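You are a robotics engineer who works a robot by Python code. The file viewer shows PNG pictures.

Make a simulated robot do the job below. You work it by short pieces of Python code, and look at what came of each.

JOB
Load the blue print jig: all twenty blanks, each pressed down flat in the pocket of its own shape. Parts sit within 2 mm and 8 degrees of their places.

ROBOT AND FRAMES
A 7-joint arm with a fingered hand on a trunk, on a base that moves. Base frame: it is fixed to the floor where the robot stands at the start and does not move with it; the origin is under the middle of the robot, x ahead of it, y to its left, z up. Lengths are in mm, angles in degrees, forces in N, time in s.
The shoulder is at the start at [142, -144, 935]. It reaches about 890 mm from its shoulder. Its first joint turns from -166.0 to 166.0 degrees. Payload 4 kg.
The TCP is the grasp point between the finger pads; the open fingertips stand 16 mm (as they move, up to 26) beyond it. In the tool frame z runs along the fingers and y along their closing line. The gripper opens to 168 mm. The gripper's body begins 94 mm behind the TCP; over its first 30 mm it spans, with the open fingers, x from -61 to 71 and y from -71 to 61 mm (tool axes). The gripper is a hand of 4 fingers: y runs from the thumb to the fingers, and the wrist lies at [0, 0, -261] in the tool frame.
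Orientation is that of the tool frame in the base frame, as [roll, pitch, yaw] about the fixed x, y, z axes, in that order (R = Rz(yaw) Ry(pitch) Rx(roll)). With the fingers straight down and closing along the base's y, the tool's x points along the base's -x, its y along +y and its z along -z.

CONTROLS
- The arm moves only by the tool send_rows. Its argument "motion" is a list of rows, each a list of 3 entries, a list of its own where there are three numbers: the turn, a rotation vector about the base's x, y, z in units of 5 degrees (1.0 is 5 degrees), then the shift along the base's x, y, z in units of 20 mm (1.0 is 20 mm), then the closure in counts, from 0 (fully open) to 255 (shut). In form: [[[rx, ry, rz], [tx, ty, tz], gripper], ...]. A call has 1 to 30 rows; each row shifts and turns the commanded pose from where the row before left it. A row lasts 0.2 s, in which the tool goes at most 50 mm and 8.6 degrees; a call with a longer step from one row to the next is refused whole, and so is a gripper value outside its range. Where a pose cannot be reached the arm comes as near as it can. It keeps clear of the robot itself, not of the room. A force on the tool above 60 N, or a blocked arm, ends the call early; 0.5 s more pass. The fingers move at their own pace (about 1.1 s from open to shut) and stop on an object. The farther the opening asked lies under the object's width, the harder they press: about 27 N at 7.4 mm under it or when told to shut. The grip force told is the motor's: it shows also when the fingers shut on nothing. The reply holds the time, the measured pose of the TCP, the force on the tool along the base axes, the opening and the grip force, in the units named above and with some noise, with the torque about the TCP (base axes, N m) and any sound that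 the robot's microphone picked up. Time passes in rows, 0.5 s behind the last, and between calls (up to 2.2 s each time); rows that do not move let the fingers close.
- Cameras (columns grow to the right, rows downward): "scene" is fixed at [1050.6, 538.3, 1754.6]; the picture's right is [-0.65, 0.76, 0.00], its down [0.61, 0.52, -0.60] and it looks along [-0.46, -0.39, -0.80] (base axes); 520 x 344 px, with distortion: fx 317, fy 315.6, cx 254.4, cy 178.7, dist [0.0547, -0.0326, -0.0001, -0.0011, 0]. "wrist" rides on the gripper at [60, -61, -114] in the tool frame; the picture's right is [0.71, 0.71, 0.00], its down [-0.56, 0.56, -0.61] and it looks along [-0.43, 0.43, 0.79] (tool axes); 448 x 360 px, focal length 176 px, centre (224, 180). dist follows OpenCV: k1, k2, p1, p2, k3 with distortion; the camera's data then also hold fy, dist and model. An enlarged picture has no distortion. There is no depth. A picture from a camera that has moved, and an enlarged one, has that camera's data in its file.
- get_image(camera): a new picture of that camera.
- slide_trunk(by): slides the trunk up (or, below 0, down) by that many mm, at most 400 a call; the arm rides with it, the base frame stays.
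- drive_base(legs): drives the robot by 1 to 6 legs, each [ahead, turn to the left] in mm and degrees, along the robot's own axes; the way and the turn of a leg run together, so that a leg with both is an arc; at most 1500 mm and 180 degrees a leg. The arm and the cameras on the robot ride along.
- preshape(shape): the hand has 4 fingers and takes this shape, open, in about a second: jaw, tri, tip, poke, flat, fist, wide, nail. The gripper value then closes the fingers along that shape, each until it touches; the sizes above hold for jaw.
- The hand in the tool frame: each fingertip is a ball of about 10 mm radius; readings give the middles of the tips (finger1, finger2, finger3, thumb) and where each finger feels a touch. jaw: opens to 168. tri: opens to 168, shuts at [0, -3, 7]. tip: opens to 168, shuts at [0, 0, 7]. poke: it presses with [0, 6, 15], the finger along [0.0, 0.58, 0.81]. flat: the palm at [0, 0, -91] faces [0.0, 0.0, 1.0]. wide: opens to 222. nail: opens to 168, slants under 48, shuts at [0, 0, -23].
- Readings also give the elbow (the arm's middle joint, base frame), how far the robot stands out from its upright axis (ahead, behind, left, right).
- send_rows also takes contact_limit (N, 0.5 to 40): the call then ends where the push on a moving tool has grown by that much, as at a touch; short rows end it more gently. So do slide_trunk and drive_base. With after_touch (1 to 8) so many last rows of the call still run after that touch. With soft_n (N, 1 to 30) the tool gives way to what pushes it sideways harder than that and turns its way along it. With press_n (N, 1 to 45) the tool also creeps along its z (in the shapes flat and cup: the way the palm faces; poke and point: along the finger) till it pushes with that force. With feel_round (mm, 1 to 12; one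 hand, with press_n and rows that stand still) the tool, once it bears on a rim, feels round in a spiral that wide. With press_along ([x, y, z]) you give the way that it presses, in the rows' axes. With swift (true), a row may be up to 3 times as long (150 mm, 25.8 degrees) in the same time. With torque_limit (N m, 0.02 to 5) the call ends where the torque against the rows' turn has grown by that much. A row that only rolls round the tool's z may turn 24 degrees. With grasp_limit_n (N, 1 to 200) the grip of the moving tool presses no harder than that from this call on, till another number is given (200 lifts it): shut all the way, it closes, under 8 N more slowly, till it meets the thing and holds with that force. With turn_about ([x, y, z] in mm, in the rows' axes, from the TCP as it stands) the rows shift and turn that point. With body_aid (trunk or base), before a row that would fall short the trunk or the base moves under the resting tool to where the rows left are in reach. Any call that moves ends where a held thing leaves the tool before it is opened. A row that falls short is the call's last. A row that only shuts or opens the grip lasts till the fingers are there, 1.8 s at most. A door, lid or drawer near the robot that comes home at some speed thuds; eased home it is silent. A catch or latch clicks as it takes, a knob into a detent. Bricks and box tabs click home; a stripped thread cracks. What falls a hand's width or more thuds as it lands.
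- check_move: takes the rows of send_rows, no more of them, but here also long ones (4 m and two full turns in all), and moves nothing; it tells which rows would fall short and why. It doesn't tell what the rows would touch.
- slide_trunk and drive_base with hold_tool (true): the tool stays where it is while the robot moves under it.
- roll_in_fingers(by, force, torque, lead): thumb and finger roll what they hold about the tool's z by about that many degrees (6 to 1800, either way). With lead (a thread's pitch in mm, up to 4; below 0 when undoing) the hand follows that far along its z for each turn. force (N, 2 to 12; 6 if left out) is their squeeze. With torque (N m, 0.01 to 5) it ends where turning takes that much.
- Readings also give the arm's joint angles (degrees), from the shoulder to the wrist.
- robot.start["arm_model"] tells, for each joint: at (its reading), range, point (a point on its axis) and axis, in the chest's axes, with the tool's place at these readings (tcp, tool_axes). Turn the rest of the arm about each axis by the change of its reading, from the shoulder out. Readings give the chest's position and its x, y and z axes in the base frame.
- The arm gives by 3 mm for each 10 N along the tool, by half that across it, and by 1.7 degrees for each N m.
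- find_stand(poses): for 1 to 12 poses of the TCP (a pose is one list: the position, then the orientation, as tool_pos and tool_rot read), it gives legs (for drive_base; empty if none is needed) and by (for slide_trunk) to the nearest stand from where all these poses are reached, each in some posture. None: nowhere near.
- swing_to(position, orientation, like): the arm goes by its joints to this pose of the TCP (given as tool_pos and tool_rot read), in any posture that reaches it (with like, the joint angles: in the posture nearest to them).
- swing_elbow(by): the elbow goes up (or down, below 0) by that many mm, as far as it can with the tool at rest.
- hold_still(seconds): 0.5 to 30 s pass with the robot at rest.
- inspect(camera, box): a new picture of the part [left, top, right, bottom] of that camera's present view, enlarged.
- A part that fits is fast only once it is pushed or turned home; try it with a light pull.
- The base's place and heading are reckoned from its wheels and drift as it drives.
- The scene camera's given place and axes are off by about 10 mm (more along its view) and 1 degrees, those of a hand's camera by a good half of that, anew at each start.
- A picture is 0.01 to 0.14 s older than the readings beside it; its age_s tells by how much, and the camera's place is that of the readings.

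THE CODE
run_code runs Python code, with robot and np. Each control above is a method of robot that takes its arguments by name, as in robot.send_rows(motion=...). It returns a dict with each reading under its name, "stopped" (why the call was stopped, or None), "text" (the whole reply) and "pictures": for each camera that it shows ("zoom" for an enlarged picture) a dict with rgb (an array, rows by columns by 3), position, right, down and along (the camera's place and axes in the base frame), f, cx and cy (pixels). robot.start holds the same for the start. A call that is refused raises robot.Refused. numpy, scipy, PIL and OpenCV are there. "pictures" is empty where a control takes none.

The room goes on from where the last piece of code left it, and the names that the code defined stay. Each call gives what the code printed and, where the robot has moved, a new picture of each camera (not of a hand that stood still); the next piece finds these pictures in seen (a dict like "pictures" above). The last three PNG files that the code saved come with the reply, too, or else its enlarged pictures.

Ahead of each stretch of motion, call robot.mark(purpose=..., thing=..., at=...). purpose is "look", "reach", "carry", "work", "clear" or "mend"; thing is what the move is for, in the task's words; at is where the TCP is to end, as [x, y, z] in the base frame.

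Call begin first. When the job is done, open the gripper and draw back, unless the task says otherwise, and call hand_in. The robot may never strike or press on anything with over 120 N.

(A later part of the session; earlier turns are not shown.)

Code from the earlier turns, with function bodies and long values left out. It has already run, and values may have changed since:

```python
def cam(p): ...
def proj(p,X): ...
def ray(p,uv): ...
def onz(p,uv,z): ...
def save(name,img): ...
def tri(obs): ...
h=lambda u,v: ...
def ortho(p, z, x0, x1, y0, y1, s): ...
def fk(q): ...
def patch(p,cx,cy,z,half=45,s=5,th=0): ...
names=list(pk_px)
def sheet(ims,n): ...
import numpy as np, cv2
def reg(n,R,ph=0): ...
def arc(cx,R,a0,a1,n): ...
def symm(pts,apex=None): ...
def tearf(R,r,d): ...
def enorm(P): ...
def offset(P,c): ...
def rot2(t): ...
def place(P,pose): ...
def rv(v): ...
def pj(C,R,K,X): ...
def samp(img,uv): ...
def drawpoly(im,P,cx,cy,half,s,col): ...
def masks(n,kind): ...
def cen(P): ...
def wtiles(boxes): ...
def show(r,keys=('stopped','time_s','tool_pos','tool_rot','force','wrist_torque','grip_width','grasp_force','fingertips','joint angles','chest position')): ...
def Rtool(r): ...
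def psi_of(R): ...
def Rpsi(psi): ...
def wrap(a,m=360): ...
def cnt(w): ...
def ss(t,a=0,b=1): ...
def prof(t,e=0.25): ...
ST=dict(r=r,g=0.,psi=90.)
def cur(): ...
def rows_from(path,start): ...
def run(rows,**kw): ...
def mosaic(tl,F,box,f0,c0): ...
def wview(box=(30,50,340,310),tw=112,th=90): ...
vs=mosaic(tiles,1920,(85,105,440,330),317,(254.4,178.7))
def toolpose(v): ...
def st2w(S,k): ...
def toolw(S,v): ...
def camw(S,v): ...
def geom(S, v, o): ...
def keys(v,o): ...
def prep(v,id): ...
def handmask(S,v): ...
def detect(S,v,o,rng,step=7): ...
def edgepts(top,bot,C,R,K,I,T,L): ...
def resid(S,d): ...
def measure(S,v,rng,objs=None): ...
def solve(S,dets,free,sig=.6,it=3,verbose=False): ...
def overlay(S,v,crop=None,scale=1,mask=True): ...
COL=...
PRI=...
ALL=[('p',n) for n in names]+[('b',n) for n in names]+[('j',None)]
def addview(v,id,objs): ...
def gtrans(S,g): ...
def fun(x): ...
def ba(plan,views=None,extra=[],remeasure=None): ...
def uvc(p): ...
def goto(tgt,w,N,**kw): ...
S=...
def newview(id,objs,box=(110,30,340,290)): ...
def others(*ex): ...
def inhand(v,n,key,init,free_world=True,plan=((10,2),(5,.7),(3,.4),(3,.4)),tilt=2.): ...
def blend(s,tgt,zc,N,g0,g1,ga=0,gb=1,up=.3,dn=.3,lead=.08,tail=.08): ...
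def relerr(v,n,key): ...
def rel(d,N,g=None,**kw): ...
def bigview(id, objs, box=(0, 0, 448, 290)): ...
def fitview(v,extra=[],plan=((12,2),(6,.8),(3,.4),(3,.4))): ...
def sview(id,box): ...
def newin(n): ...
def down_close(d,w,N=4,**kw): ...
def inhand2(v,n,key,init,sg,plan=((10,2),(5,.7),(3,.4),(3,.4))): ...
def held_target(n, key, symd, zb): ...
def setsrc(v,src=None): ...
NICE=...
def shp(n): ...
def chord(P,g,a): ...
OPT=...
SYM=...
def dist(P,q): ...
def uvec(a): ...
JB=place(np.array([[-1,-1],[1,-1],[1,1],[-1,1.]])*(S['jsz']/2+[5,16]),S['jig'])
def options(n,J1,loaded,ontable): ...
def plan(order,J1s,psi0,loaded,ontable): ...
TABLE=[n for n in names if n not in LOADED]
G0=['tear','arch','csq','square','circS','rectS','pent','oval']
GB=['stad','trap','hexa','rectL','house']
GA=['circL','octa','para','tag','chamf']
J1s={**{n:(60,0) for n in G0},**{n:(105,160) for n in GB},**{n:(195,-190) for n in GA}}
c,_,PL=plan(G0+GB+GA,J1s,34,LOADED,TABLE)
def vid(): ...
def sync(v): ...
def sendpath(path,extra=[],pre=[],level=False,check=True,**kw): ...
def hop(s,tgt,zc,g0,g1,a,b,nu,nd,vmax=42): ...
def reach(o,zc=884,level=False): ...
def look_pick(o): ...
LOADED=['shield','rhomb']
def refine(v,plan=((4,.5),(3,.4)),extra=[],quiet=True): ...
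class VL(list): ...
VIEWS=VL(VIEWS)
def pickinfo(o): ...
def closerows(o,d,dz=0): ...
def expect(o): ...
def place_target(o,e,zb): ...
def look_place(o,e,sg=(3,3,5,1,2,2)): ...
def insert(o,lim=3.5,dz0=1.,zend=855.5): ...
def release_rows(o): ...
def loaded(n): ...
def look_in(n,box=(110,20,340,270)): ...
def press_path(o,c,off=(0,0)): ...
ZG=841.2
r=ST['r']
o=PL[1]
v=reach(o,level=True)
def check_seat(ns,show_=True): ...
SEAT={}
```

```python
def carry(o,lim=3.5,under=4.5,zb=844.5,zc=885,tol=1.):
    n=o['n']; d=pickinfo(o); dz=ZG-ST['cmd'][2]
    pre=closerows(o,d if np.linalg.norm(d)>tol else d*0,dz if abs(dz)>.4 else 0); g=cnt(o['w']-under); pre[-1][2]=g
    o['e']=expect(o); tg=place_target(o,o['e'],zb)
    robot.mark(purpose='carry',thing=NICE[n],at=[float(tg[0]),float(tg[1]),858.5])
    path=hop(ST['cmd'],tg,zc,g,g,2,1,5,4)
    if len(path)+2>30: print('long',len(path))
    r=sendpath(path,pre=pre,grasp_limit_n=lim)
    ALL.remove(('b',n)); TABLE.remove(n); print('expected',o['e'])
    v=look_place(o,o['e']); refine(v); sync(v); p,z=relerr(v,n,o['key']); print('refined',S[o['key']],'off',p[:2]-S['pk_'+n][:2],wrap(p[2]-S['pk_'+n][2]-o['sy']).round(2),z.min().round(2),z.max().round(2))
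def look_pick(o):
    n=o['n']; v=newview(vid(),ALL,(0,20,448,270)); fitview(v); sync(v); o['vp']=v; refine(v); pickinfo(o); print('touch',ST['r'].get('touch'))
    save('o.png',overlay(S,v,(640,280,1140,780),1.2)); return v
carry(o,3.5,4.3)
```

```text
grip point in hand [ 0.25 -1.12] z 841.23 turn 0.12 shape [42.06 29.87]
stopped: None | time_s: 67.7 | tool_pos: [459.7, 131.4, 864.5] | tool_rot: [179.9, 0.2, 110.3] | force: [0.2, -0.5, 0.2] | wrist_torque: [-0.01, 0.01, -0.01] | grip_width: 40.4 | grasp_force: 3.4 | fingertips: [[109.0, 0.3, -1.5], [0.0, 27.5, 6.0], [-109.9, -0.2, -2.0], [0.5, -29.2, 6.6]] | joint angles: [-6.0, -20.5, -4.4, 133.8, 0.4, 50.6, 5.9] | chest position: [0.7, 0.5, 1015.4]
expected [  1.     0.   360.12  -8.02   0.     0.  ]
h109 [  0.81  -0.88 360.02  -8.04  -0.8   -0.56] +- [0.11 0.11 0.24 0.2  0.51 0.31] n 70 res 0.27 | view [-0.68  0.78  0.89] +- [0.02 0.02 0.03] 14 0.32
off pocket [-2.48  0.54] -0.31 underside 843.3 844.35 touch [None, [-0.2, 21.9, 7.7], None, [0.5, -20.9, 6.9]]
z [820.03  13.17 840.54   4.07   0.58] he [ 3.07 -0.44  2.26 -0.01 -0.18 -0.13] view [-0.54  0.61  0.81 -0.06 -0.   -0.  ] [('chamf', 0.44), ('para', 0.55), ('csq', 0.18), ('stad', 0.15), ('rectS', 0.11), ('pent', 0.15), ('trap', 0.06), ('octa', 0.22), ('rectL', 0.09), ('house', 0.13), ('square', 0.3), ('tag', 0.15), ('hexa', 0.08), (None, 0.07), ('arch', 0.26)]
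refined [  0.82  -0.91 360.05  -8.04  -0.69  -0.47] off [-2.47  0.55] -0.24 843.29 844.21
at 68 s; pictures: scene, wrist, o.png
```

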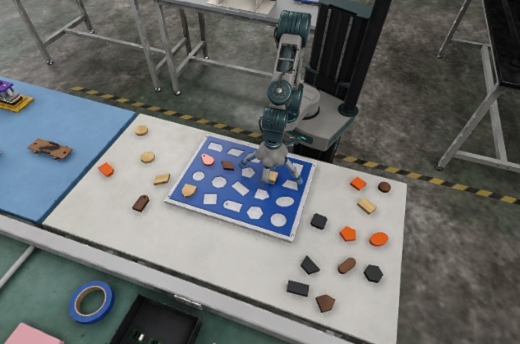

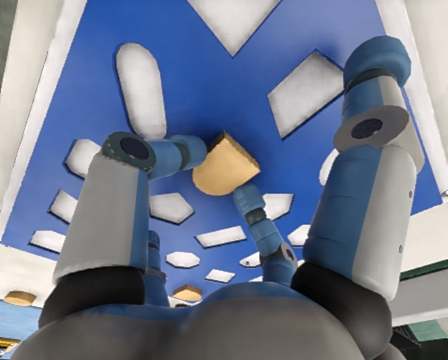

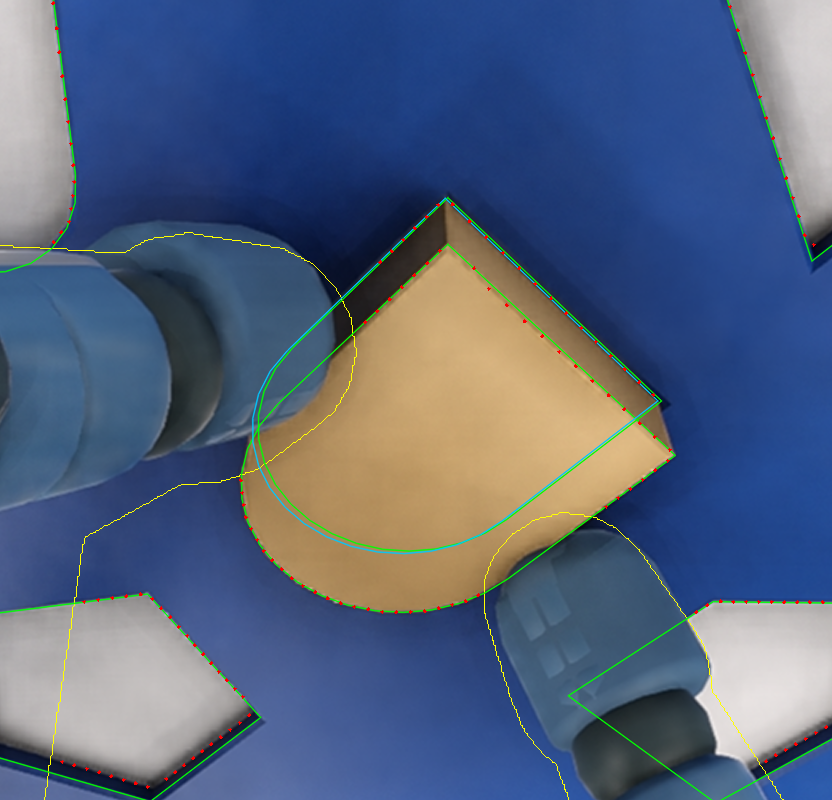

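```python
insert(o,dz0=.5)
```

```text
correction [ 2.47 -0.55] 0.24
stopped: stopped in row 8: the force on the tool changed by as much as was asked; the commanded pose now lies on the row's line, as far along as the tool got | time_s: 70.0 | tool_pos: [460.5, 132.7, 858.2] | tool_rot: [179.8, 0.0, 110.5] | force: [-0.2, -0.4, 1.2] | wrist_torque: [-0.04, 0.01, 0.01] | grip_width: 41.3 | grasp_force: 3.6 | fingertips: [[109.0, 0.3, -1.5], [0.0, 27.5, 6.0], [-109.9, -0.2, -2.0], [0.5, -29.2, 6.6]] | joint angles: [-5.8, -20.2, -2.9, 133.7, 0.0, 49.2, 5.4] | chest position: [0.6, 0.5, 1015.4]
[None, [0.2, 22.0, 9.5], None, [0.3, -22.8, 9.1]]
h110 [  0.74  -1.15 360.09  -7.77  -0.31  -0.49] +- [0.11 0.12 0.27 0.2  0.52 0.32] n 71 res 0.23 | view [ 0.64 -0.32  0.36] +- [0.03 0.03 0.04] 9 0.12
TCP z 858.24 off pocket [-0.06  0.35] 0.11 underside 836.98 837.54
at 70 s; pictures: scene, wrist, o.png
```

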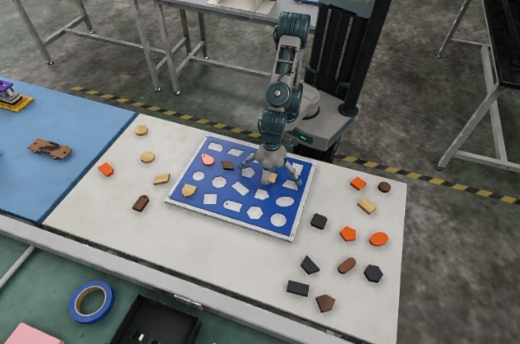

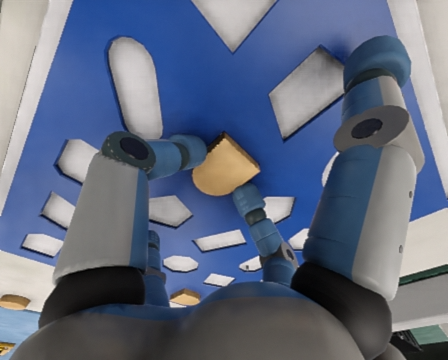

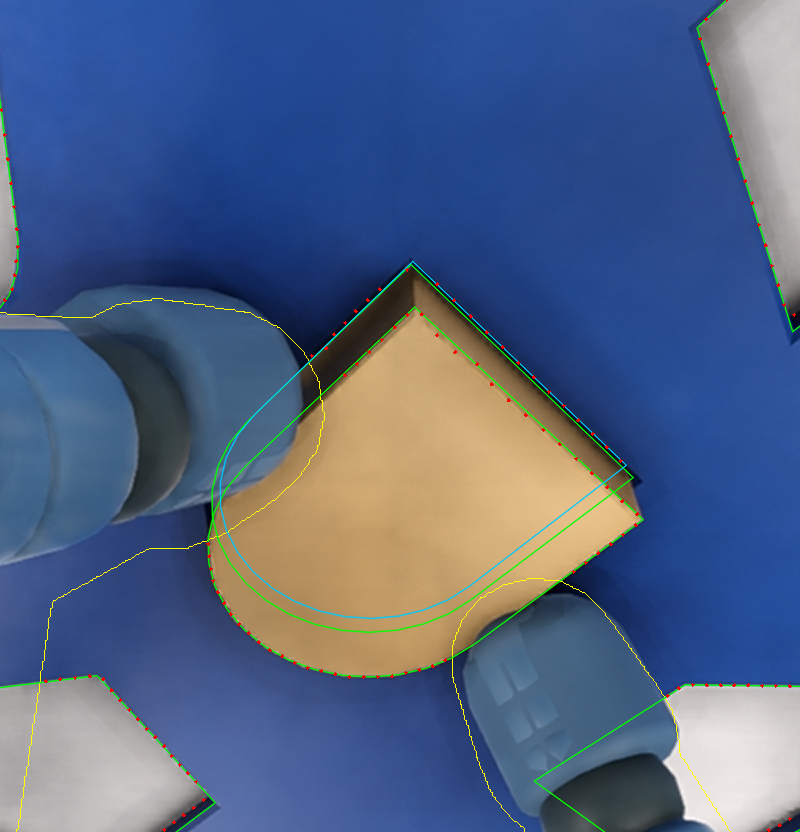

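```python
def press(o,off=(0,0)):
    n=o['n']; c=ST['cmd'].copy(); q=place(np.array([cen(shp(n))+off]),S['pk_'+n]+[0,0,o['sy']])[0]; g1=cnt(o['w']+6); g=cnt(7)
    robot.mark(purpose='work',thing=NICE[n],at=[float(q[0]),float(q[1]),866])
    path=[[c[0],c[1],c[2],c[3],g1],[c[0],c[1],c[2]+5,c[3],g1],[*(c[:2]+q)/2,869.5,c[3],g1],[*q,872,c[3],g1],[*q,872,c[3],g],[*q,870.2,c[3],g],[*q,868,c[3],g],[*q,866,c[3],g],[*q,864.4,c[3],g]]
    r=sendpath(np.array(path),grasp_limit_n=200); print(r.get('touch'))
    newin(n); S['in_'+n][2]+=o['sy']; PRI['in_'+n][0][2]+=o['sy']; ALL.remove(('p',n)); ALL.append(('i',n)); LOADED.append(n)
    return r
r=press(o)
```

```text
stopped: None | time_s: 74.2 | tool_pos: [459.8, 133.3, 867.1] | tool_rot: [179.8, 0.0, 110.5] | force: [0.0, -1.1, 8.1] | wrist_torque: [-0.01, 0.03, 0.01] | grip_width: 7.3 | grasp_force: 0.1 | fingertips: [[124.2, 0.0, -10.9], [0.3, 12.0, 6.1], [-123.5, -0.5, -12.0], [0.1, -12.3, 6.7]] | joint angles: [-5.9, -20.3, -4.2, 133.1, 0.0, 51.1, 5.6] | chest position: [1.0, 1.3, 1016.0]
[None, [0.8, 13.1, 16.9], None, [1.6, -13.5, 18.0]]
at 74 s; pictures: scene, wrist
```

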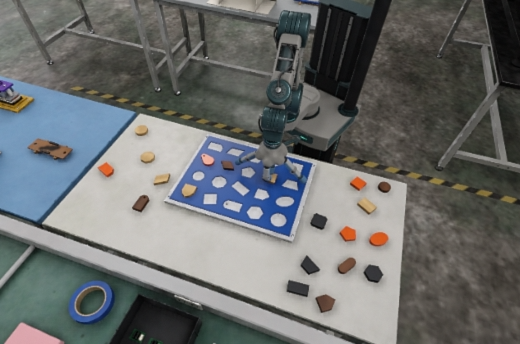

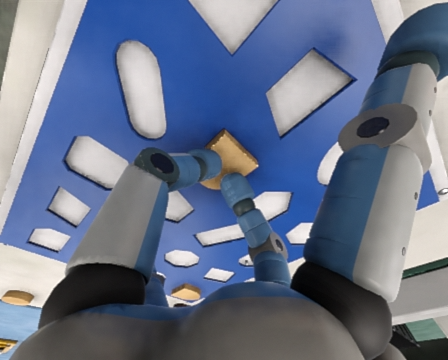

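```python
def expect(o):
    n=o['n']; c=ST['cmd']; b=S['bl_'+n]
    return np.r_[rot2(-np.radians(c[3]-90))@(b[:2]-c[:2])+[0,-.6],wrap(b[2]-c[3]+90),S['z'][0]+S['z'][1]-c[2],0,0]
o=PL[2]; v=reach(o); check_seat(['arch'])
```

```text
stopped: None | time_s: 79.1 | tool_pos: [489.8, 372.2, 841.2] | tool_rot: [-179.7, 0.0, -166.2] | force: [0.1, 0.5, 0.7] | wrist_torque: [-0.03, 0.04, -0.02] | grip_width: 57.5 | grasp_force: 0.0 | fingertips: [[124.2, 0.0, -10.9], [-0.6, 39.1, 6.5], [-123.5, -0.5, -12.0], [0.4, -38.7, 7.0]] | joint angles: [-18.6, -31.1, 29.2, 93.4, 0.2, 57.5, -54.3] | chest position: [0.2, 0.3, 1015.7]
view 111 [ 0.17  0.11  0.68  0.11 -0.03 -0.05] +- [0.03 0.03 0.04] objs 6 res 0.25
z [820.01  13.18 840.54   4.05   0.58] he [ 3.07 -0.45  2.21 -0.   -0.18 -0.13] view [ 0.1   0.08  0.69  0.07 -0.03 -0.05] [('oval', 0.63), ('circL', 0.34), ('csq', 0.06), ('stad', 0.3), ('pent', 0.18), ('trap', 0.12)]
grip point in hand [ 0.23 -0.25] z 841.48 turn 0.12 shape [47.91 47.95  6.96]
touch None
arch seat [ 0.71  0.46  0.18 -0.26  0.16  0.62] +- [1.19 0.92 1.93 1.76 1.91 1.34]
at 79 s; pictures: scene, wrist, o.png, seat.png
```

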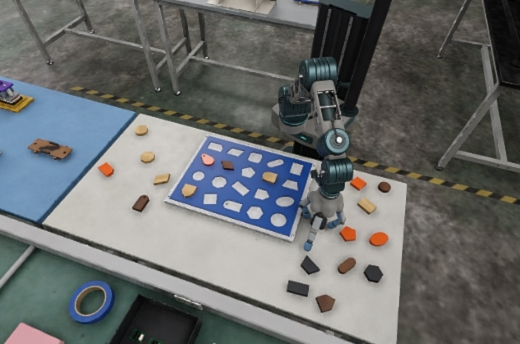

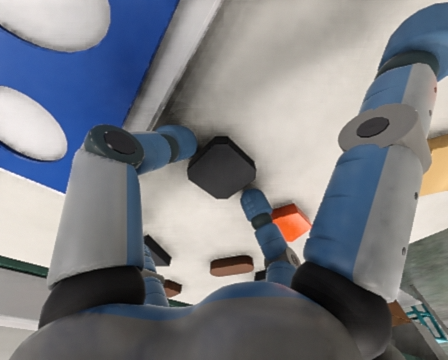

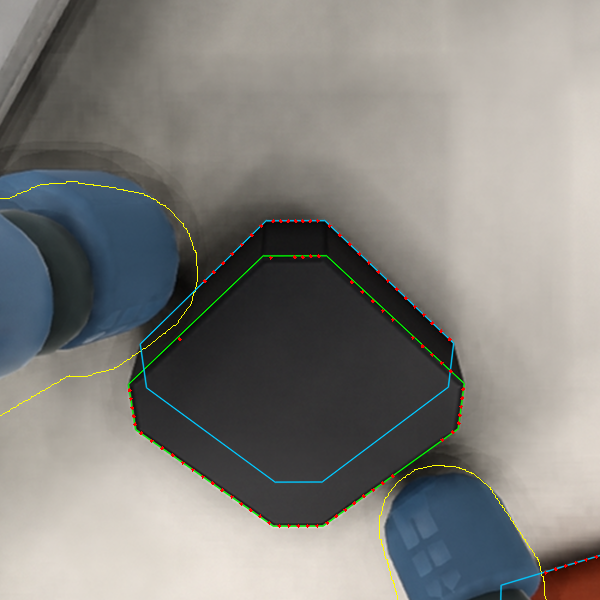

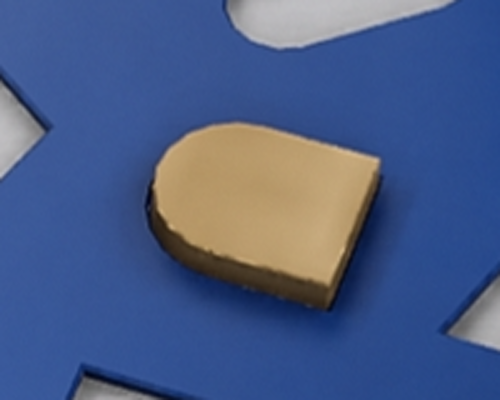

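```python
def spare_clear(o):
    n=o['n']; q=place(o['g'][None],S['pk_'+n]+[0,0,o['sy']])[0]
    return min((round(dist(place(shp(m),S['pk_'+m]),q+sg*uvec(o['p2']+90)*rr),1),m) for m in LOADED for sg in (1,-1) for rr in (108,114))
print(spare_clear(o)); carry(o,3.5)
```

```text
(55.7, 'rhomb')
grip point in hand [ 0.23 -0.25] z 841.48 turn 0.12 shape [47.91 47.95  6.96]
stopped: stopped in row 18: the held thing left the tool; the commanded pose is now the measured one | time_s: 84.1 | tool_pos: [414.6, 23.6, 867.1] | tool_rot: [179.9, -0.3, -159.4] | force: [-0.3, -0.7, -0.1] | wrist_torque: [0.02, 0.0, 0.02] | grip_width: 40.4 | grasp_force: 3.6 | fingertips: [[118.7, -0.4, -8.1], [0.4, 26.0, 6.1], [-118.9, 0.3, -8.0], [0.1, -28.3, 6.2]] | joint angles: [23.8, -47.9, -12.6, 141.3, -0.1, 51.5, -86.4] | chest position: [0.1, 0.2, 1015.2]
expected [ 0.23 -0.85  0.12 -8.29  0.    0.  ]
h113 [-1.23 -2.28  0.23 -8.16 -0.14  1.11] +- [0.31 0.3  0.51 0.97 1.03 0.79] n 47 res 0.86 | view [0.07 0.23 0.08] +- [0.04 0.04 0.05] 15 0.35
off pocket [-1.77 -3.4 ] 0.17 underside 844.46 845.72 touch None
z [819.99  13.17 840.55   4.08   0.58] he [ 3.06 -0.44  2.23 -0.   -0.18 -0.12] view [ 0.06  0.17  0.09  0.   -0.01  0.01] [('chamf', 0.14), ('para', 0.07), ('stad', 0.17), ('rectS', 0.18), ('pent', 0.15), ('trap', 0.09), ('octa', 0.21), ('house', 0.19), ('oval', 0.21), ('square', 0.41), ('hexa', 0.38), (None, 0.83), ('rhomb', 0.7), ('tear', 0.33), ('arch', 0.11), ('csq', 0.81)]
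refined [-1.21 -2.28  0.22 -8.17 -0.09  1.15] off [-1.78 -3.45] 0.15 844.48 845.74
at 84 s; pictures: scene, wrist, o.png
```

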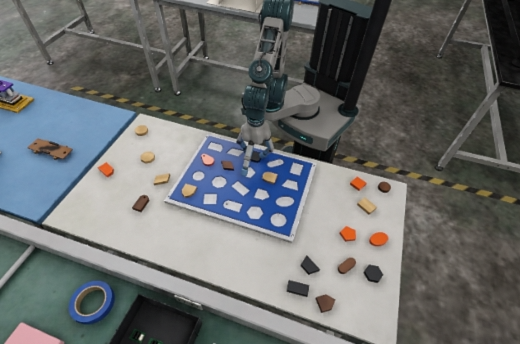

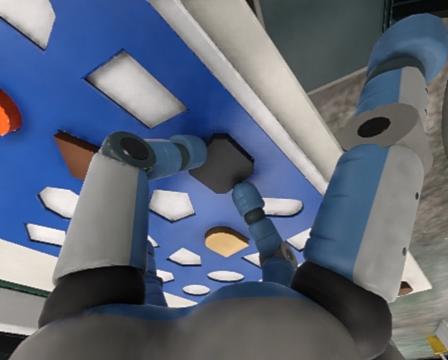

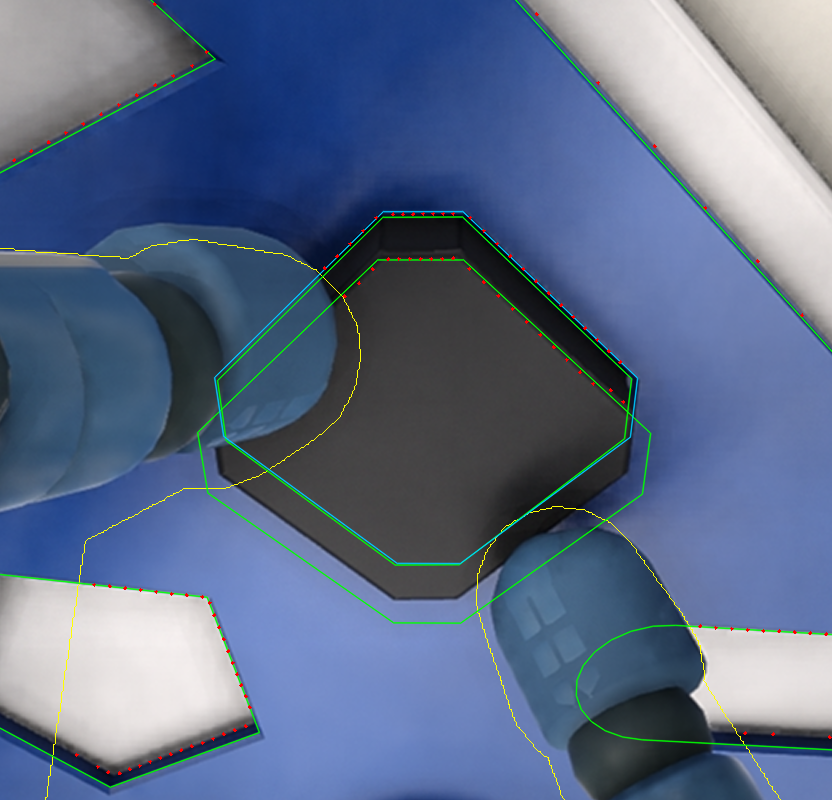

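```python
v=o['vh']; VIEWS.pop(); 
newin('csq'); ALL.remove(('p','csq')); ALL.append(('i','csq')); LOADED.append('csq')
v['objs']=list(ALL); fitview(v,['in_csq']); refine(v); sync(v)
print(S['in_csq']-np.r_[S['pk_csq'],0,0,0],ST['cmd']); print(ST['r']['text'][-400:])
save('o.png',overlay(S,v,(620,400,1140,900),1.6))
```

```text
view 113 [ 0.06  0.17  0.09  0.   -0.01  0.01] +- [0.03 0.03 0.04] objs 16 res 0.21
z [820.01  13.18 840.57   4.08   0.58] he [ 3.07 -0.45  2.21 -0.   -0.18 -0.12] view [ 0.06  0.18  0.09  0.   -0.01  0.01] [('chamf', 0.13), ('para', 0.07), ('stad', 0.17), ('rectS', 0.18), ('pent', 0.16), ('trap', 0.09), ('octa', 0.2), ('house', 0.19), ('oval', 0.21), ('square', 0.41), ('hexa', 0.37), (None, 0.83), ('rhomb', 0.31), ('tear', 0.26), ('arch', 0.11), ('csq', 0.08)]
[ 0.02 -0.56  0.1  -0.37  0.09  0.05] [413.87  24.48 866.43 110.59]
90.7, -75.0, 1278.9]
joints allow a turn about the tool's z of: [270.0, -90.0]
trunk travel left (down, up): [-499.0, 91.0]
robot x, y, heading: [-0.3, 2.4, 0.0]
stands out: [541.0, 255.0, 267.0, 267.0]
chest position: [0.1, 0.2, 1015.2]
chest axes: [[1.0, 0.0, 0.0], [0.0, 1.0, -0.0001], [0.0, 0.0001, 1.0]]
stopped in row 18: the held thing left the tool; the commanded pose is now the measured one
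at 84 s; pictures: o.png
```

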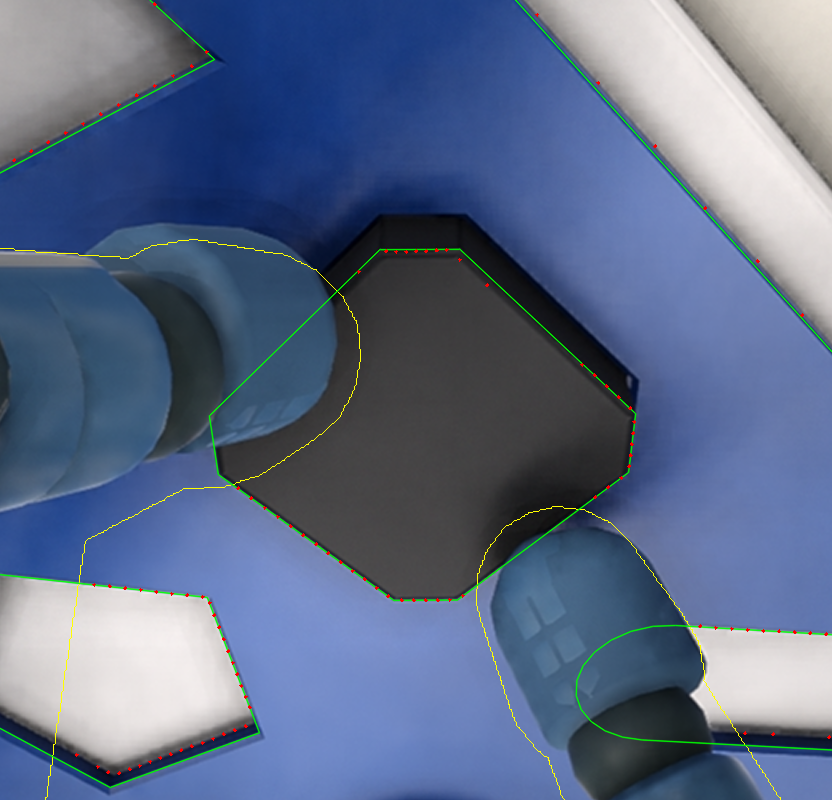

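```python
c=ST['cmd'].copy(); q=S['pk_csq'][:2]; g1=cnt(44); g=cnt(7)
robot.mark(purpose='work',thing=NICE['csq'],at=[float(q[0]),float(q[1]),866])
path=[[*(c[:2]+q)/2,869.5,c[3],ST['g']],[*q,872,c[3],ST['g']],[*q,872,c[3],g],[*q,870.2,c[3],g],[*q,868,c[3],g],[*q,866,c[3],g],[*q,864.4,c[3],g]]
r=sendpath(np.array(path),grasp_limit_n=200); print(r.get('touch'))
```

```text
stopped: None | time_s: 87.3 | tool_pos: [415.2, 25.0, 867.8] | tool_rot: [179.9, -0.3, -159.5] | force: [-1.2, -0.7, 8.8] | wrist_torque: [0.02, -0.02, 0.02] | grip_width: 7.4 | grasp_force: 0.0 | fingertips: [[123.8, -0.7, -13.2], [0.4, 12.9, 5.5], [-125.4, -0.1, -12.8], [-0.9, -12.2, 6.3]] | joint angles: [29.0, -55.5, -9.7, 138.6, -0.1, 51.3, -83.9] | chest position: [-0.3, 0.1, 1015.4]
[None, [-0.9, 12.7, 16.3], None, [-2.1, -13.2, 17.1]]
at 87 s; pictures: scene, wrist
```

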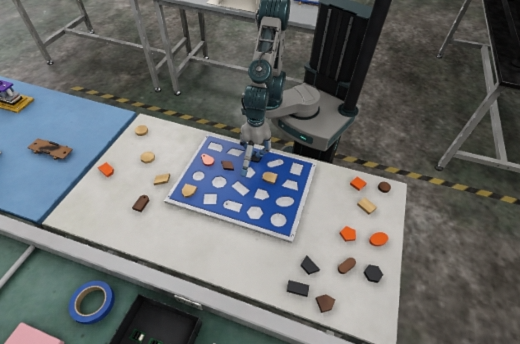

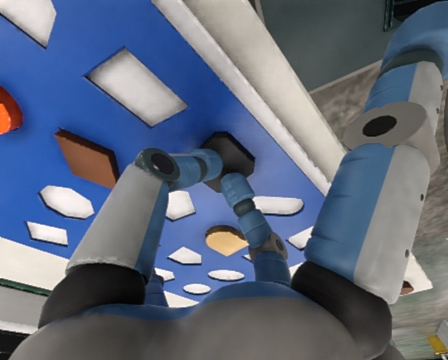

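```python
import itertools, functools
def all_opts(n,J1):
    out=[]; b=S['bl_'+n]; pk=S['pk_'+n]; P=shp(n); PP={m:place(shp(m),S['pk_'+m]) for m in names if m!=n}; BB={m:place(shp(m),S['bl_'+m]) for m in TABLE if m!=n}
    for a,g in OPT[n]:
        g,w=chord(P,np.array(g,float),a); gp=place(g[None],b)[0]
        c1=min(dist(Q,gp+sg*uvec(b[2]+a)*(w/2+14))-12 for Q in list(BB.values())+[JB] for sg in (1,-1))
        c2=min(dist(JB,gp+sg*uvec(b[2]+a+90)*rr)-11 for sg in (1,-1) for rr in (114,124))
        for sy in np.arange(0,360,SYM[n]) if n[:4]!='circ' else [0]:
          for a2 in ([a] if n[:4]!='circ' else range(0,180,15)):
            sy_=sy if n[:4]!='circ' else a2-a
            gq=place(g[None],pk+[0,0,sy_])[0]; th=pk[2]+sy_+a
            c3={m:min(dist(Q,gq+sg*uvec(th)*(w/2+11))-12 for sg in (1,-1)) for m,Q in PP.items() if np.linalg.norm(S['pk_'+m][:2]-gq)<130}
            c4={m:min(dist(Q,gq+sg*uvec(th+90)*rr)-12 for sg in (1,-1) for rr in (97,110)) for m,Q in PP.items() if np.linalg.norm(S['pk_'+m][:2]-gq)<170}
            d1=np.degrees(np.arctan2(*(gp-J1)[::-1]));d2=np.degrees(np.arctan2(*(gq-J1)[::-1]))
            for fl in (0,180):
              for f2 in ((0,) if n[:4]!='circ' else (0,180)):
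                p1=d1+wrap(b[2]+a+fl-d1);p2=d2+wrap(th+fl+f2-d2)
                if max(abs(p1-d1),abs(p2-d2))>150: continue
                if n[:4]=='circ' and abs(p2-p1)>50: continue
                out.append(dict(n=n,a=a+fl,g=g,w=w,sy=float(sy_+f2),p1=p1,p2=p2,gp=gp,gq=gq,c1=c1,c2=c2,bad3={m for m in c3 if c3[m]<4},bad4={m for m in c4 if c4[m]<3}))
    return out
OP={n:all_opts(n,np.array(J1s[n])) for n in TABLE}
rc=lambda d:np.abs(d)*.3+np.maximum(0,np.abs(d)-80)
def plan2(order,psi0,loaded):
    loaded=set(loaded); cost=np.array([0.]);ps=np.array([psi0]);hist=[[]]
    for n in order:
        O=OP[n]; own=np.array([rc(o['p2']-o['p1'])+30*max(0,4-o['c1'])+30*max(0,2-o['c2'])+o['w']*.5+400*len(o['bad3']&loaded)+(250 if COL[n]=='k' else 100)*(len(o['bad4']&loaded)>0) for o in O])
        M=cost[None]+rc(np.array([o['p1'] for o in O])[:,None]-ps[None]); j=M.argmin(1)
        cost=M.min(1)+own; hist=[hist[k]+[o] for k,o in zip(j,O)]; ps=np.array([o['p2'] for o in O]); loaded.add(n)
    k=cost.argmin(); return cost[k],hist[k]
G=[[n for n in G0 if n in TABLE],GB[:],GA[:]]
rng=np.random.default_rng(0); best=plan2(sum(G,[]),ST['cmd'][3],LOADED)
for it in range(1500):
    H=[g[:] for g in G]; k=rng.integers(3); i,j=rng.choice(len(H[k]),2,replace=False); x=H[k].pop(i); H[k].insert(j,x)
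    c=plan2(sum(H,[]),ST['cmd'][3],LOADED)
    if c[0]<=best[0]: best=c;G=H
print(best[0]); L=set(LOADED); PL2=best[1]
for o in PL2: print(o['n'],round(o['a']),round(o['w'],1),o['sy'],round(o['p1']),round(o['p2']),round(o['c1']),round(o['c2']),o['bad3']&L,o['bad4']&L); L.add(o['n'])
```

```text
1839.7424741483605
square 90 43.0 0.0 83 131 30 98 set() set()
rectS 90 38.9 0.0 169 111 49 92 set() set()
pent 90 47.8 0.0 102 75 21 139 set() set()
oval 90 41.7 0.0 62 51 46 158 set() set()
circS 45 42.7 -15.0 45 30 52 135 set() set()
rectL 90 32.0 180.0 26 -4 20 145 set() set()
stad 90 28.0 0.0 76 61 20 154 set() {'pent'}
hexa 90 48.5 0.0 89 96 7 240 set() set()
trap 270 36.0 0.0 167 21 24 -12 set() {'arch'}
house 270 42.1 0.0 56 21 22 219 set() {'rectL', 'oval'}
chamf 270 37.0 0.0 -1 21 86 147 set() set()
octa 0 49.9 315.0 6 -37 85 32 set() {'tear'}
circL 315 51.7 0.0 -45 -45 118 205 set() set()
para -19 47.1 180.0 -54 -89 9 30 set() {'rhomb'}
tag 90 33.9 0.0 -70 21 45 59 set() {'hexa', 'square'}
at 87 s; pictures: none, as the robot has not moved
```

```python
ZG=839.7
o=PL2[0]; v=reach(o); check_seat(['csq'])
```

```text
stopped: None | time_s: 91.1 | tool_pos: [257.7, 395.8, 838.5] | tool_rot: [-179.8, -0.3, 173.5] | force: [-0.7, -0.2, 0.4] | wrist_torque: [-0.01, 0.01, -0.02] | grip_width: 52.0 | grasp_force: 0.0 | fingertips: [[123.8, -0.7, -13.2], [0.0, 38.0, 6.9], [-124.3, -0.1, -11.3], [-0.2, -37.1, 6.8]] | joint angles: [-20.3, -62.3, 14.3, 116.5, -0.5, 49.4, -0.4] | chest position: [0.3, -0.6, 1013.8]
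view 114 [-0.62 -0.82  0.67 -0.12  0.03 -0.08] +- [0.06 0.08 0.1 ] objs 4 res 0.3
z [819.98  13.18 840.52   4.07   0.59] he [ 3.13 -0.46  2.16 -0.01 -0.16 -0.14] view [-0.5  -0.67  0.68 -0.06  0.01 -0.06] [('oval', 0.12), ('rectS', 0.14), ('circS', 0.2), ('square', 0.2)]
grip point in hand [-0.19 -0.71] z 839.39 turn -0.09 shape [42.88 42.9 ]
touch None
csq seat [ 0.74  0.18 -0.31 -0.18  0.34  0.06] +- [1.25 1.04 1.12 1.69 1.27 1.38]
at 91 s; pictures: scene, wrist, o.png, seat.png
```

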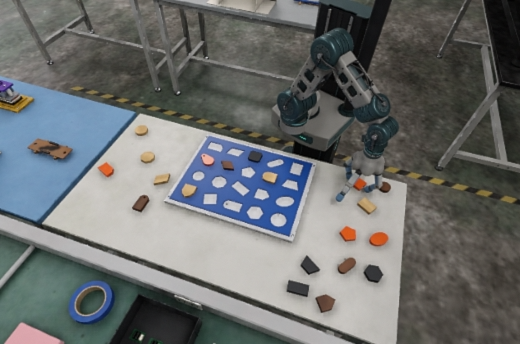

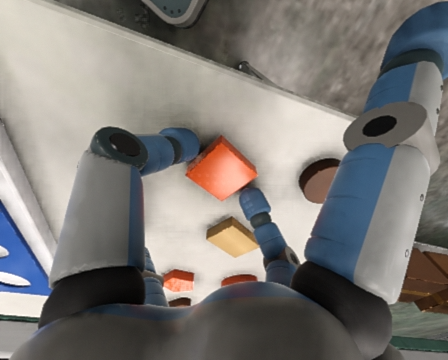

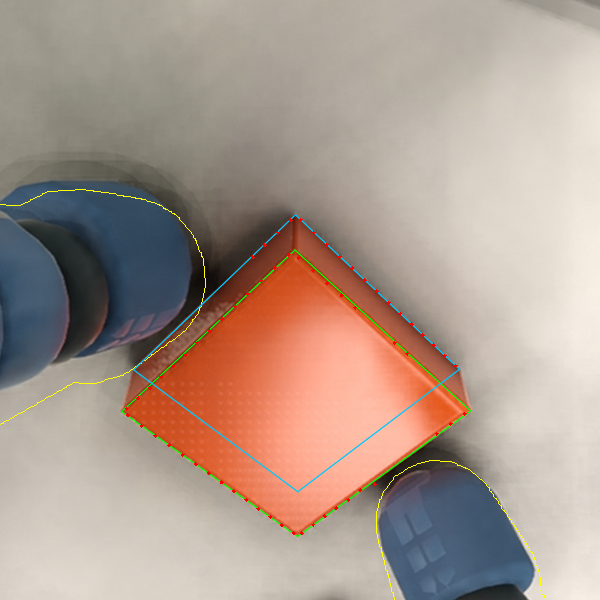

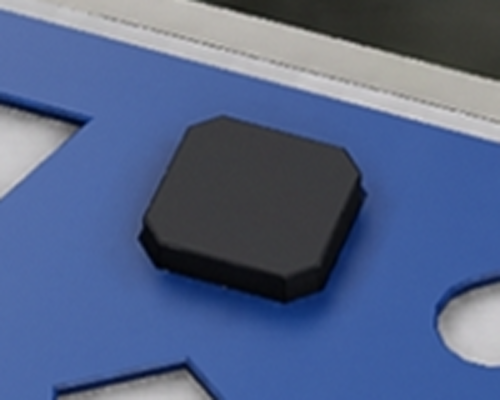

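```python
carry(o,7,6,zb=845)
```

```text
grip point in hand [-0.19 -0.71] z 839.39 turn -0.09 shape [42.88 42.9 ]
stopped: None | time_s: 96.9 | tool_pos: [668.8, 29.6, 864.0] | tool_rot: [179.9, -0.2, -139.3] | force: [-0.3, -0.1, -1.4] | wrist_torque: [-0.02, 0.01, -0.01] | grip_width: 41.9 | grasp_force: 6.7 | fingertips: [[97.0, -0.4, 5.4], [0.3, 29.3, 5.8], [-97.9, -0.7, 4.6], [-0.2, -29.0, 6.2]] | joint angles: [19.3, -30.1, 36.0, 77.4, 0.2, 66.8, -120.1] | chest position: [0.3, -0.7, 1013.8]
expected [-0.19 -1.31 -0.09 -6.23  0.    0.  ]
h116 [ 0.2   0.13 -0.08 -6.16 -0.4  -1.07] +- [0.12 0.16 0.23 0.23 0.41 0.41] n 57 res 0.12 | view [-0.26  0.73  0.21] +- [0.03 0.02 0.05] 8 0.45
off pocket [-1.22  0.3 ] -0.02 underside 843.95 844.82 touch [None, [0.2, 21.5, 5.7], None, [0.2, -21.5, 5.9]]
z [819.95  13.23 840.5    4.08   0.61] he [ 3.1  -0.46  2.15 -0.01 -0.16 -0.14] view [-0.16  0.51  0.68  0.02 -0.    0.08] [('rectS', 0.23), ('pent', 0.5), ('circS', 0.36), ('octa', 0.15), ('tag', 0.06), ('hexa', 0.25), ('shield', 0.15), ('rhomb', 0.25), ('arch', 0.24), ('square', 0.11)]
refined [ 0.22  0.14 -0.08 -6.13 -0.39 -1.06] off [-1.1   0.11] -0.01 844.38 845.31
at 97 s; pictures: scene, wrist, o.png
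```

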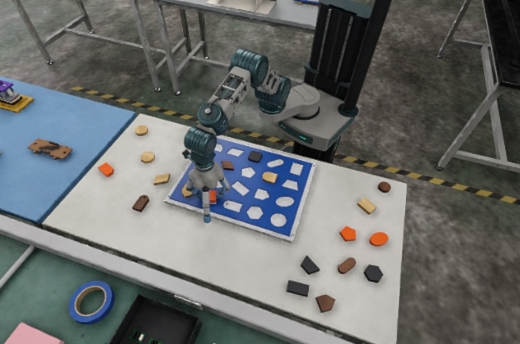

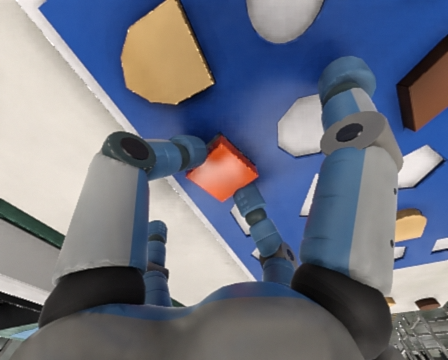

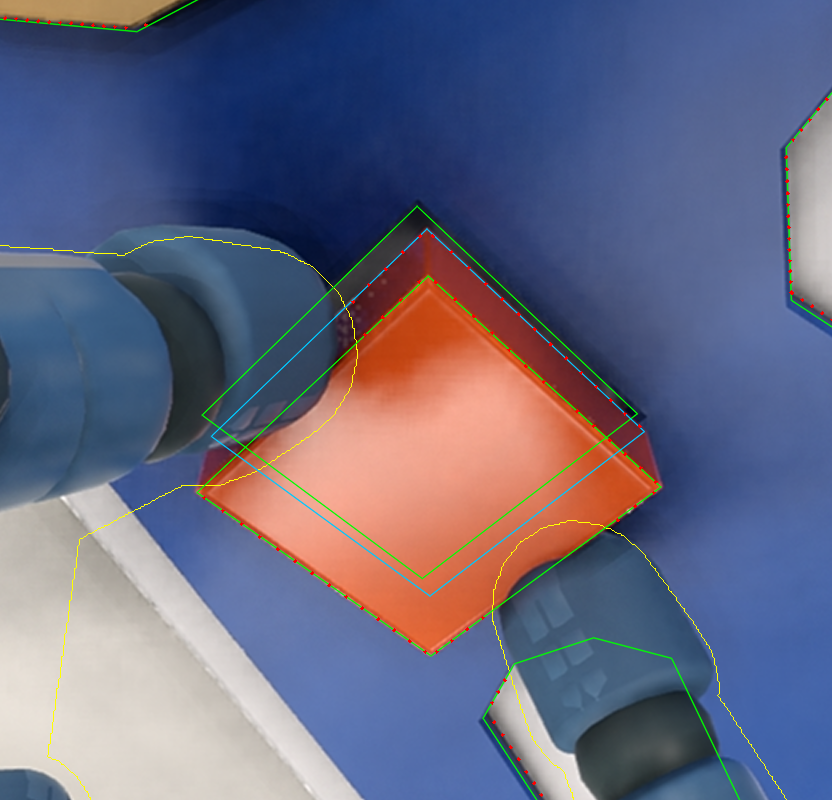

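```python
def firm(n): PRI['in_'+n]=(PRI['in_'+n][0],[1,1,1.5 if n[:4]!='circ' else .01,.1,.15,.15])
for n in LOADED: firm(n)
def finish(o,dz0=.7,lim=3.5):
    insert(o,lim=lim,dz0=dz0); n=o['n']; off=np.linalg.norm(o['pi'][:2]-S['pk_'+n][:2])
    if 'left the tool' in str(ST['r']['stopped']) or o['zi'].max()>839.9 or off>1.0 or ST['cmd'][2]>859.6: print('NOT IN, look first'); return False
    r=press(o); ok=r['stopped'] is None and r['tool_pos'][2]<868.8 and r['force'][2]>2.5; print('pressed',ok); return ok
ok=finish(o)
```

```text
correction [ 1.1  -0.11] 0.01
stopped: stopped in row 7: the force on the tool changed by as much as was asked; the commanded pose now lies on the row's line, as far along as the tool got | time_s: 99.0 | tool_pos: [670.0, 30.6, 858.3] | tool_rot: [179.9, -0.1, -139.3] | force: [0.4, -0.5, 1.8] | wrist_torque: [0.0, 0.01, -0.02] | grip_width: 42.0 | grasp_force: 6.6 | fingertips: [[97.0, -0.4, 5.4], [0.3, 29.3, 5.8], [-97.9, -0.7, 4.6], [-0.2, -29.0, 6.2]] | joint angles: [19.2, -29.9, 36.9, 77.2, 0.1, 66.1, -120.0] | chest position: [0.1, -0.8, 1013.8]
[None, [0.0, 23.0, 7.6], None, [-1.5, -22.2, 5.6]]
h117 [ 0.32 -0.11  0.12 -6.21  0.29 -0.86] +- [0.12 0.2  0.26 0.25 0.45 0.47] n 54 res 0.25 | view [0.19 0.28 0.22] +- [0.03 0.02 0.06] 4 0.16
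TCP z 857.92 off pocket [0.88 0.54] 0.15 underside 838.15 838.82
NOT IN, look first
at 99 s; pictures: scene, wrist, o.png
```

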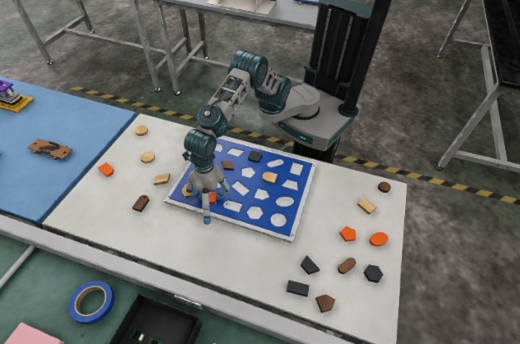

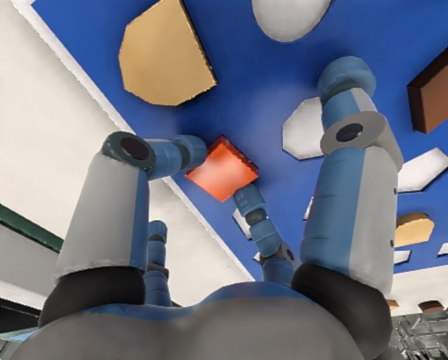

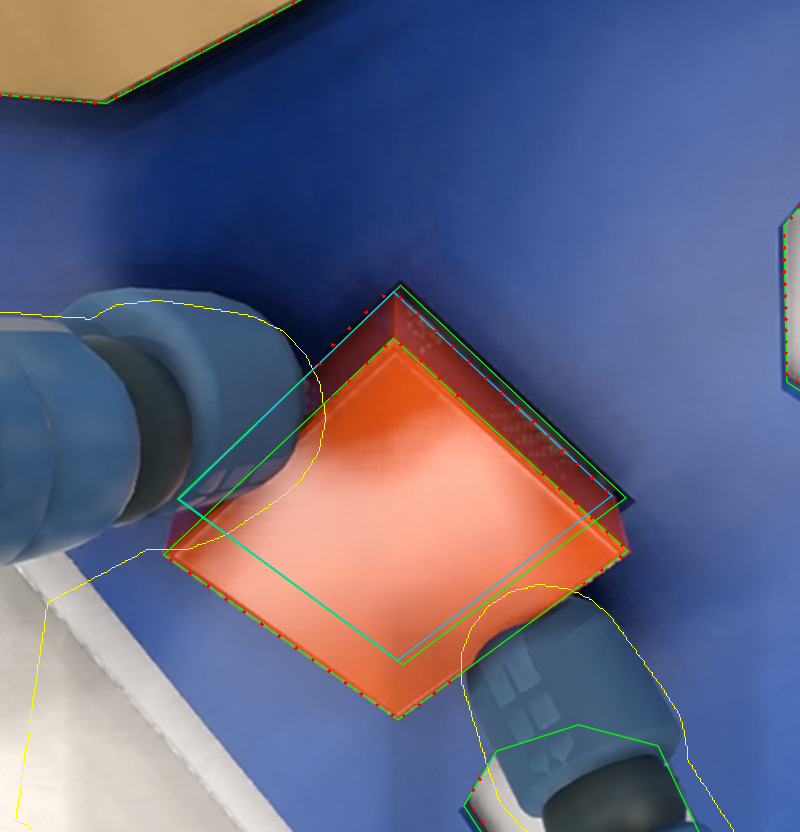

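```python
r=press(o)
if r['stopped'] is None and r['tool_pos'][2]<868.8:
    o=PL2[1]; v=reach(o); check_seat(['square'])
```

```text
stopped: None | time_s: 102.5 | tool_pos: [670.3, 31.3, 867.7] | tool_rot: [-179.9, -0.1, -139.4] | force: [0.5, -1.1, 6.2] | wrist_torque: [-0.02, 0.02, -0.01] | grip_width: 7.8 | grasp_force: 0.1 | fingertips: [[124.2, 0.0, -12.4], [0.1, 12.6, 6.3], [-123.6, -0.4, -12.7], [-0.5, -13.6, 5.9]] | joint angles: [18.9, -29.7, 36.1, 76.6, 0.4, 67.2, -120.2] | chest position: [-0.2, -0.8, 1013.9]
[None, [-0.2, 13.2, 17.4], None, [-0.1, -13.0, 17.9]]
stopped: None | time_s: 107.2 | tool_pos: [323.9, 465.6, 839.4] | tool_rot: [180.0, -0.3, -101.4] | force: [0.0, 0.1, -0.4] | wrist_torque: [0.01, 0.02, -0.01] | grip_width: 50.6 | grasp_force: 0.0 | fingertips: [[124.2, 0.0, -12.4], [0.8, 34.1, 6.3], [-123.6, -0.4, -12.7], [-0.1, -35.0, 6.8]] | joint angles: [-18.7, -56.7, 31.0, 90.9, 0.0, 58.4, -93.2] | chest position: [0.1, -0.6, 1013.8]
view 118 [ 0.98  0.5  -0.14  0.04 -0.    0.01] +- [0.05 0.06 0.06] objs 4 res 0.36
z [819.96  13.09 840.4    4.09   0.63] he [ 3.05 -0.5   2.26 -0.   -0.18 -0.12] view [ 0.68  0.25 -0.01  0.   -0.02  0.  ] [('rectS', 0.25), ('pent', 0.61), ('circS', 0.15), ('oval', 0.21)]
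grip point in hand [ 0.82 -0.66] z 839.14 turn 0.0 shape [54.16 38.97]
touch None
square seat [ 1.    0.07 -0.04 -0.2  -0.59  0.52] +- [0.79 1.07 0.72 1.81 1.24 1.44]
at 107 s; pictures: scene, wrist, o.png, seat.png
```

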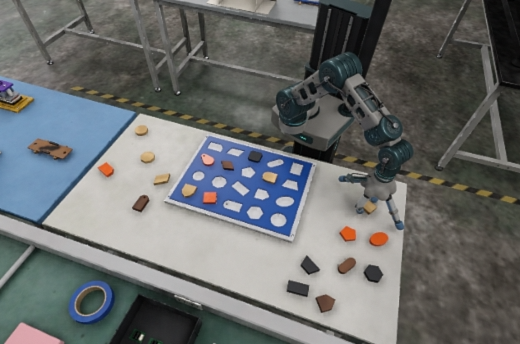

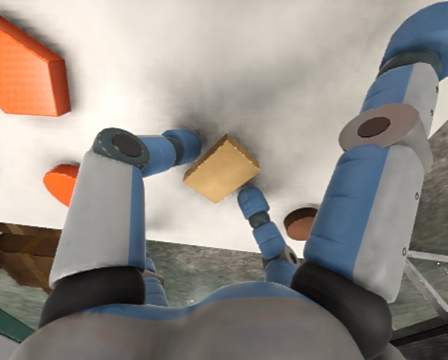

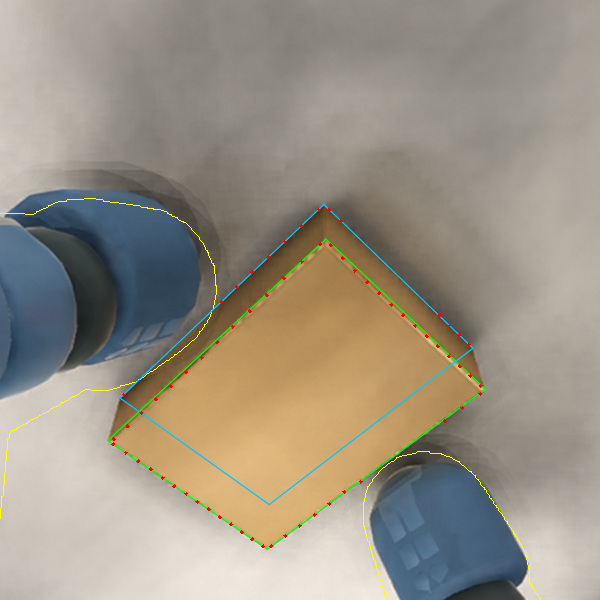

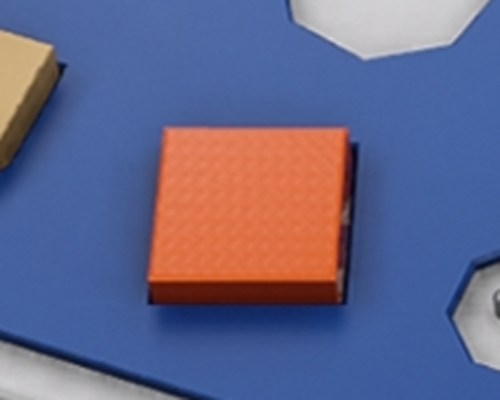

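```python
firm('square')
def expect(o):
    n=o['n']; c=ST['cmd']; b=S['bl_'+n]; e=rot2(-np.radians(c[3]-90))@(b[:2]-c[:2]); gy=(rot2(-np.radians(c[3]-90))@(place(o['g'][None],b)[0]-c[:2]))[1]
    return np.r_[e+[0,-.3-gy*.7],wrap(b[2]-c[3]+90),S['z'][0]+S['z'][1]-c[2],0,0]
ZG=839.9
carry(o,7,6,zb=845,tol=1.3)
```

```text
grip point in hand [ 0.82 -0.66] z 839.14 turn 0.0 shape [54.16 38.97]
stopped: None | time_s: 111.3 | tool_pos: [355.4, 182.0, 866.7] | tool_rot: [180.0, -0.5, -159.3] | force: [-0.2, -0.7, -0.7] | wrist_torque: [0.04, -0.03, -0.03] | grip_width: 38.0 | grasp_force: 7.3 | fingertips: [[108.8, -0.2, -0.8], [0.5, 26.0, 6.2], [-97.7, -0.1, 5.2], [-0.1, -27.5, 6.1]] | joint angles: [8.7, -66.0, -7.3, 136.3, -0.5, 51.5, -53.0] | chest position: [0.1, -0.7, 1013.8]
expected [ 0.82 -0.5   0.   -6.85  0.    0.  ]
h120 [ 0.95 -1.03  0.28 -6.13 -0.07  0.22] +- [0.1  0.18 0.2  0.24 0.38 0.34] n 59 res 0.1 | view [-0.68  0.29  0.06] +- [0.05 0.04 0.09] 9 0.37
off pocket [-1.01 -0.4 ] 0.4 underside 846.76 847.59 touch [None, [-0.6, 19.0, 5.3], None, [-0.3, -19.1, 6.0]]
z [819.9   13.09 840.36   4.1    0.62] he [ 3.08 -0.47  2.36  0.   -0.17 -0.12] view [-0.57  0.26  0.04  0.02 -0.   -0.06] [('stad', 0.19), ('pent', 0.19), ('trap', 0.21), ('rectL', 2.62), ('house', 0.14), ('hexa', 0.28), ('pent', 0.1), ('arch', 0.44), ('csq', 0.54), ('rectS', 0.11)]
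refined [ 0.94 -1.    0.26 -6.23 -0.08  0.2 ] off [-0.95 -0.39] 0.39 846.65 847.49
at 111 s; pictures: scene, wrist, o.png
```

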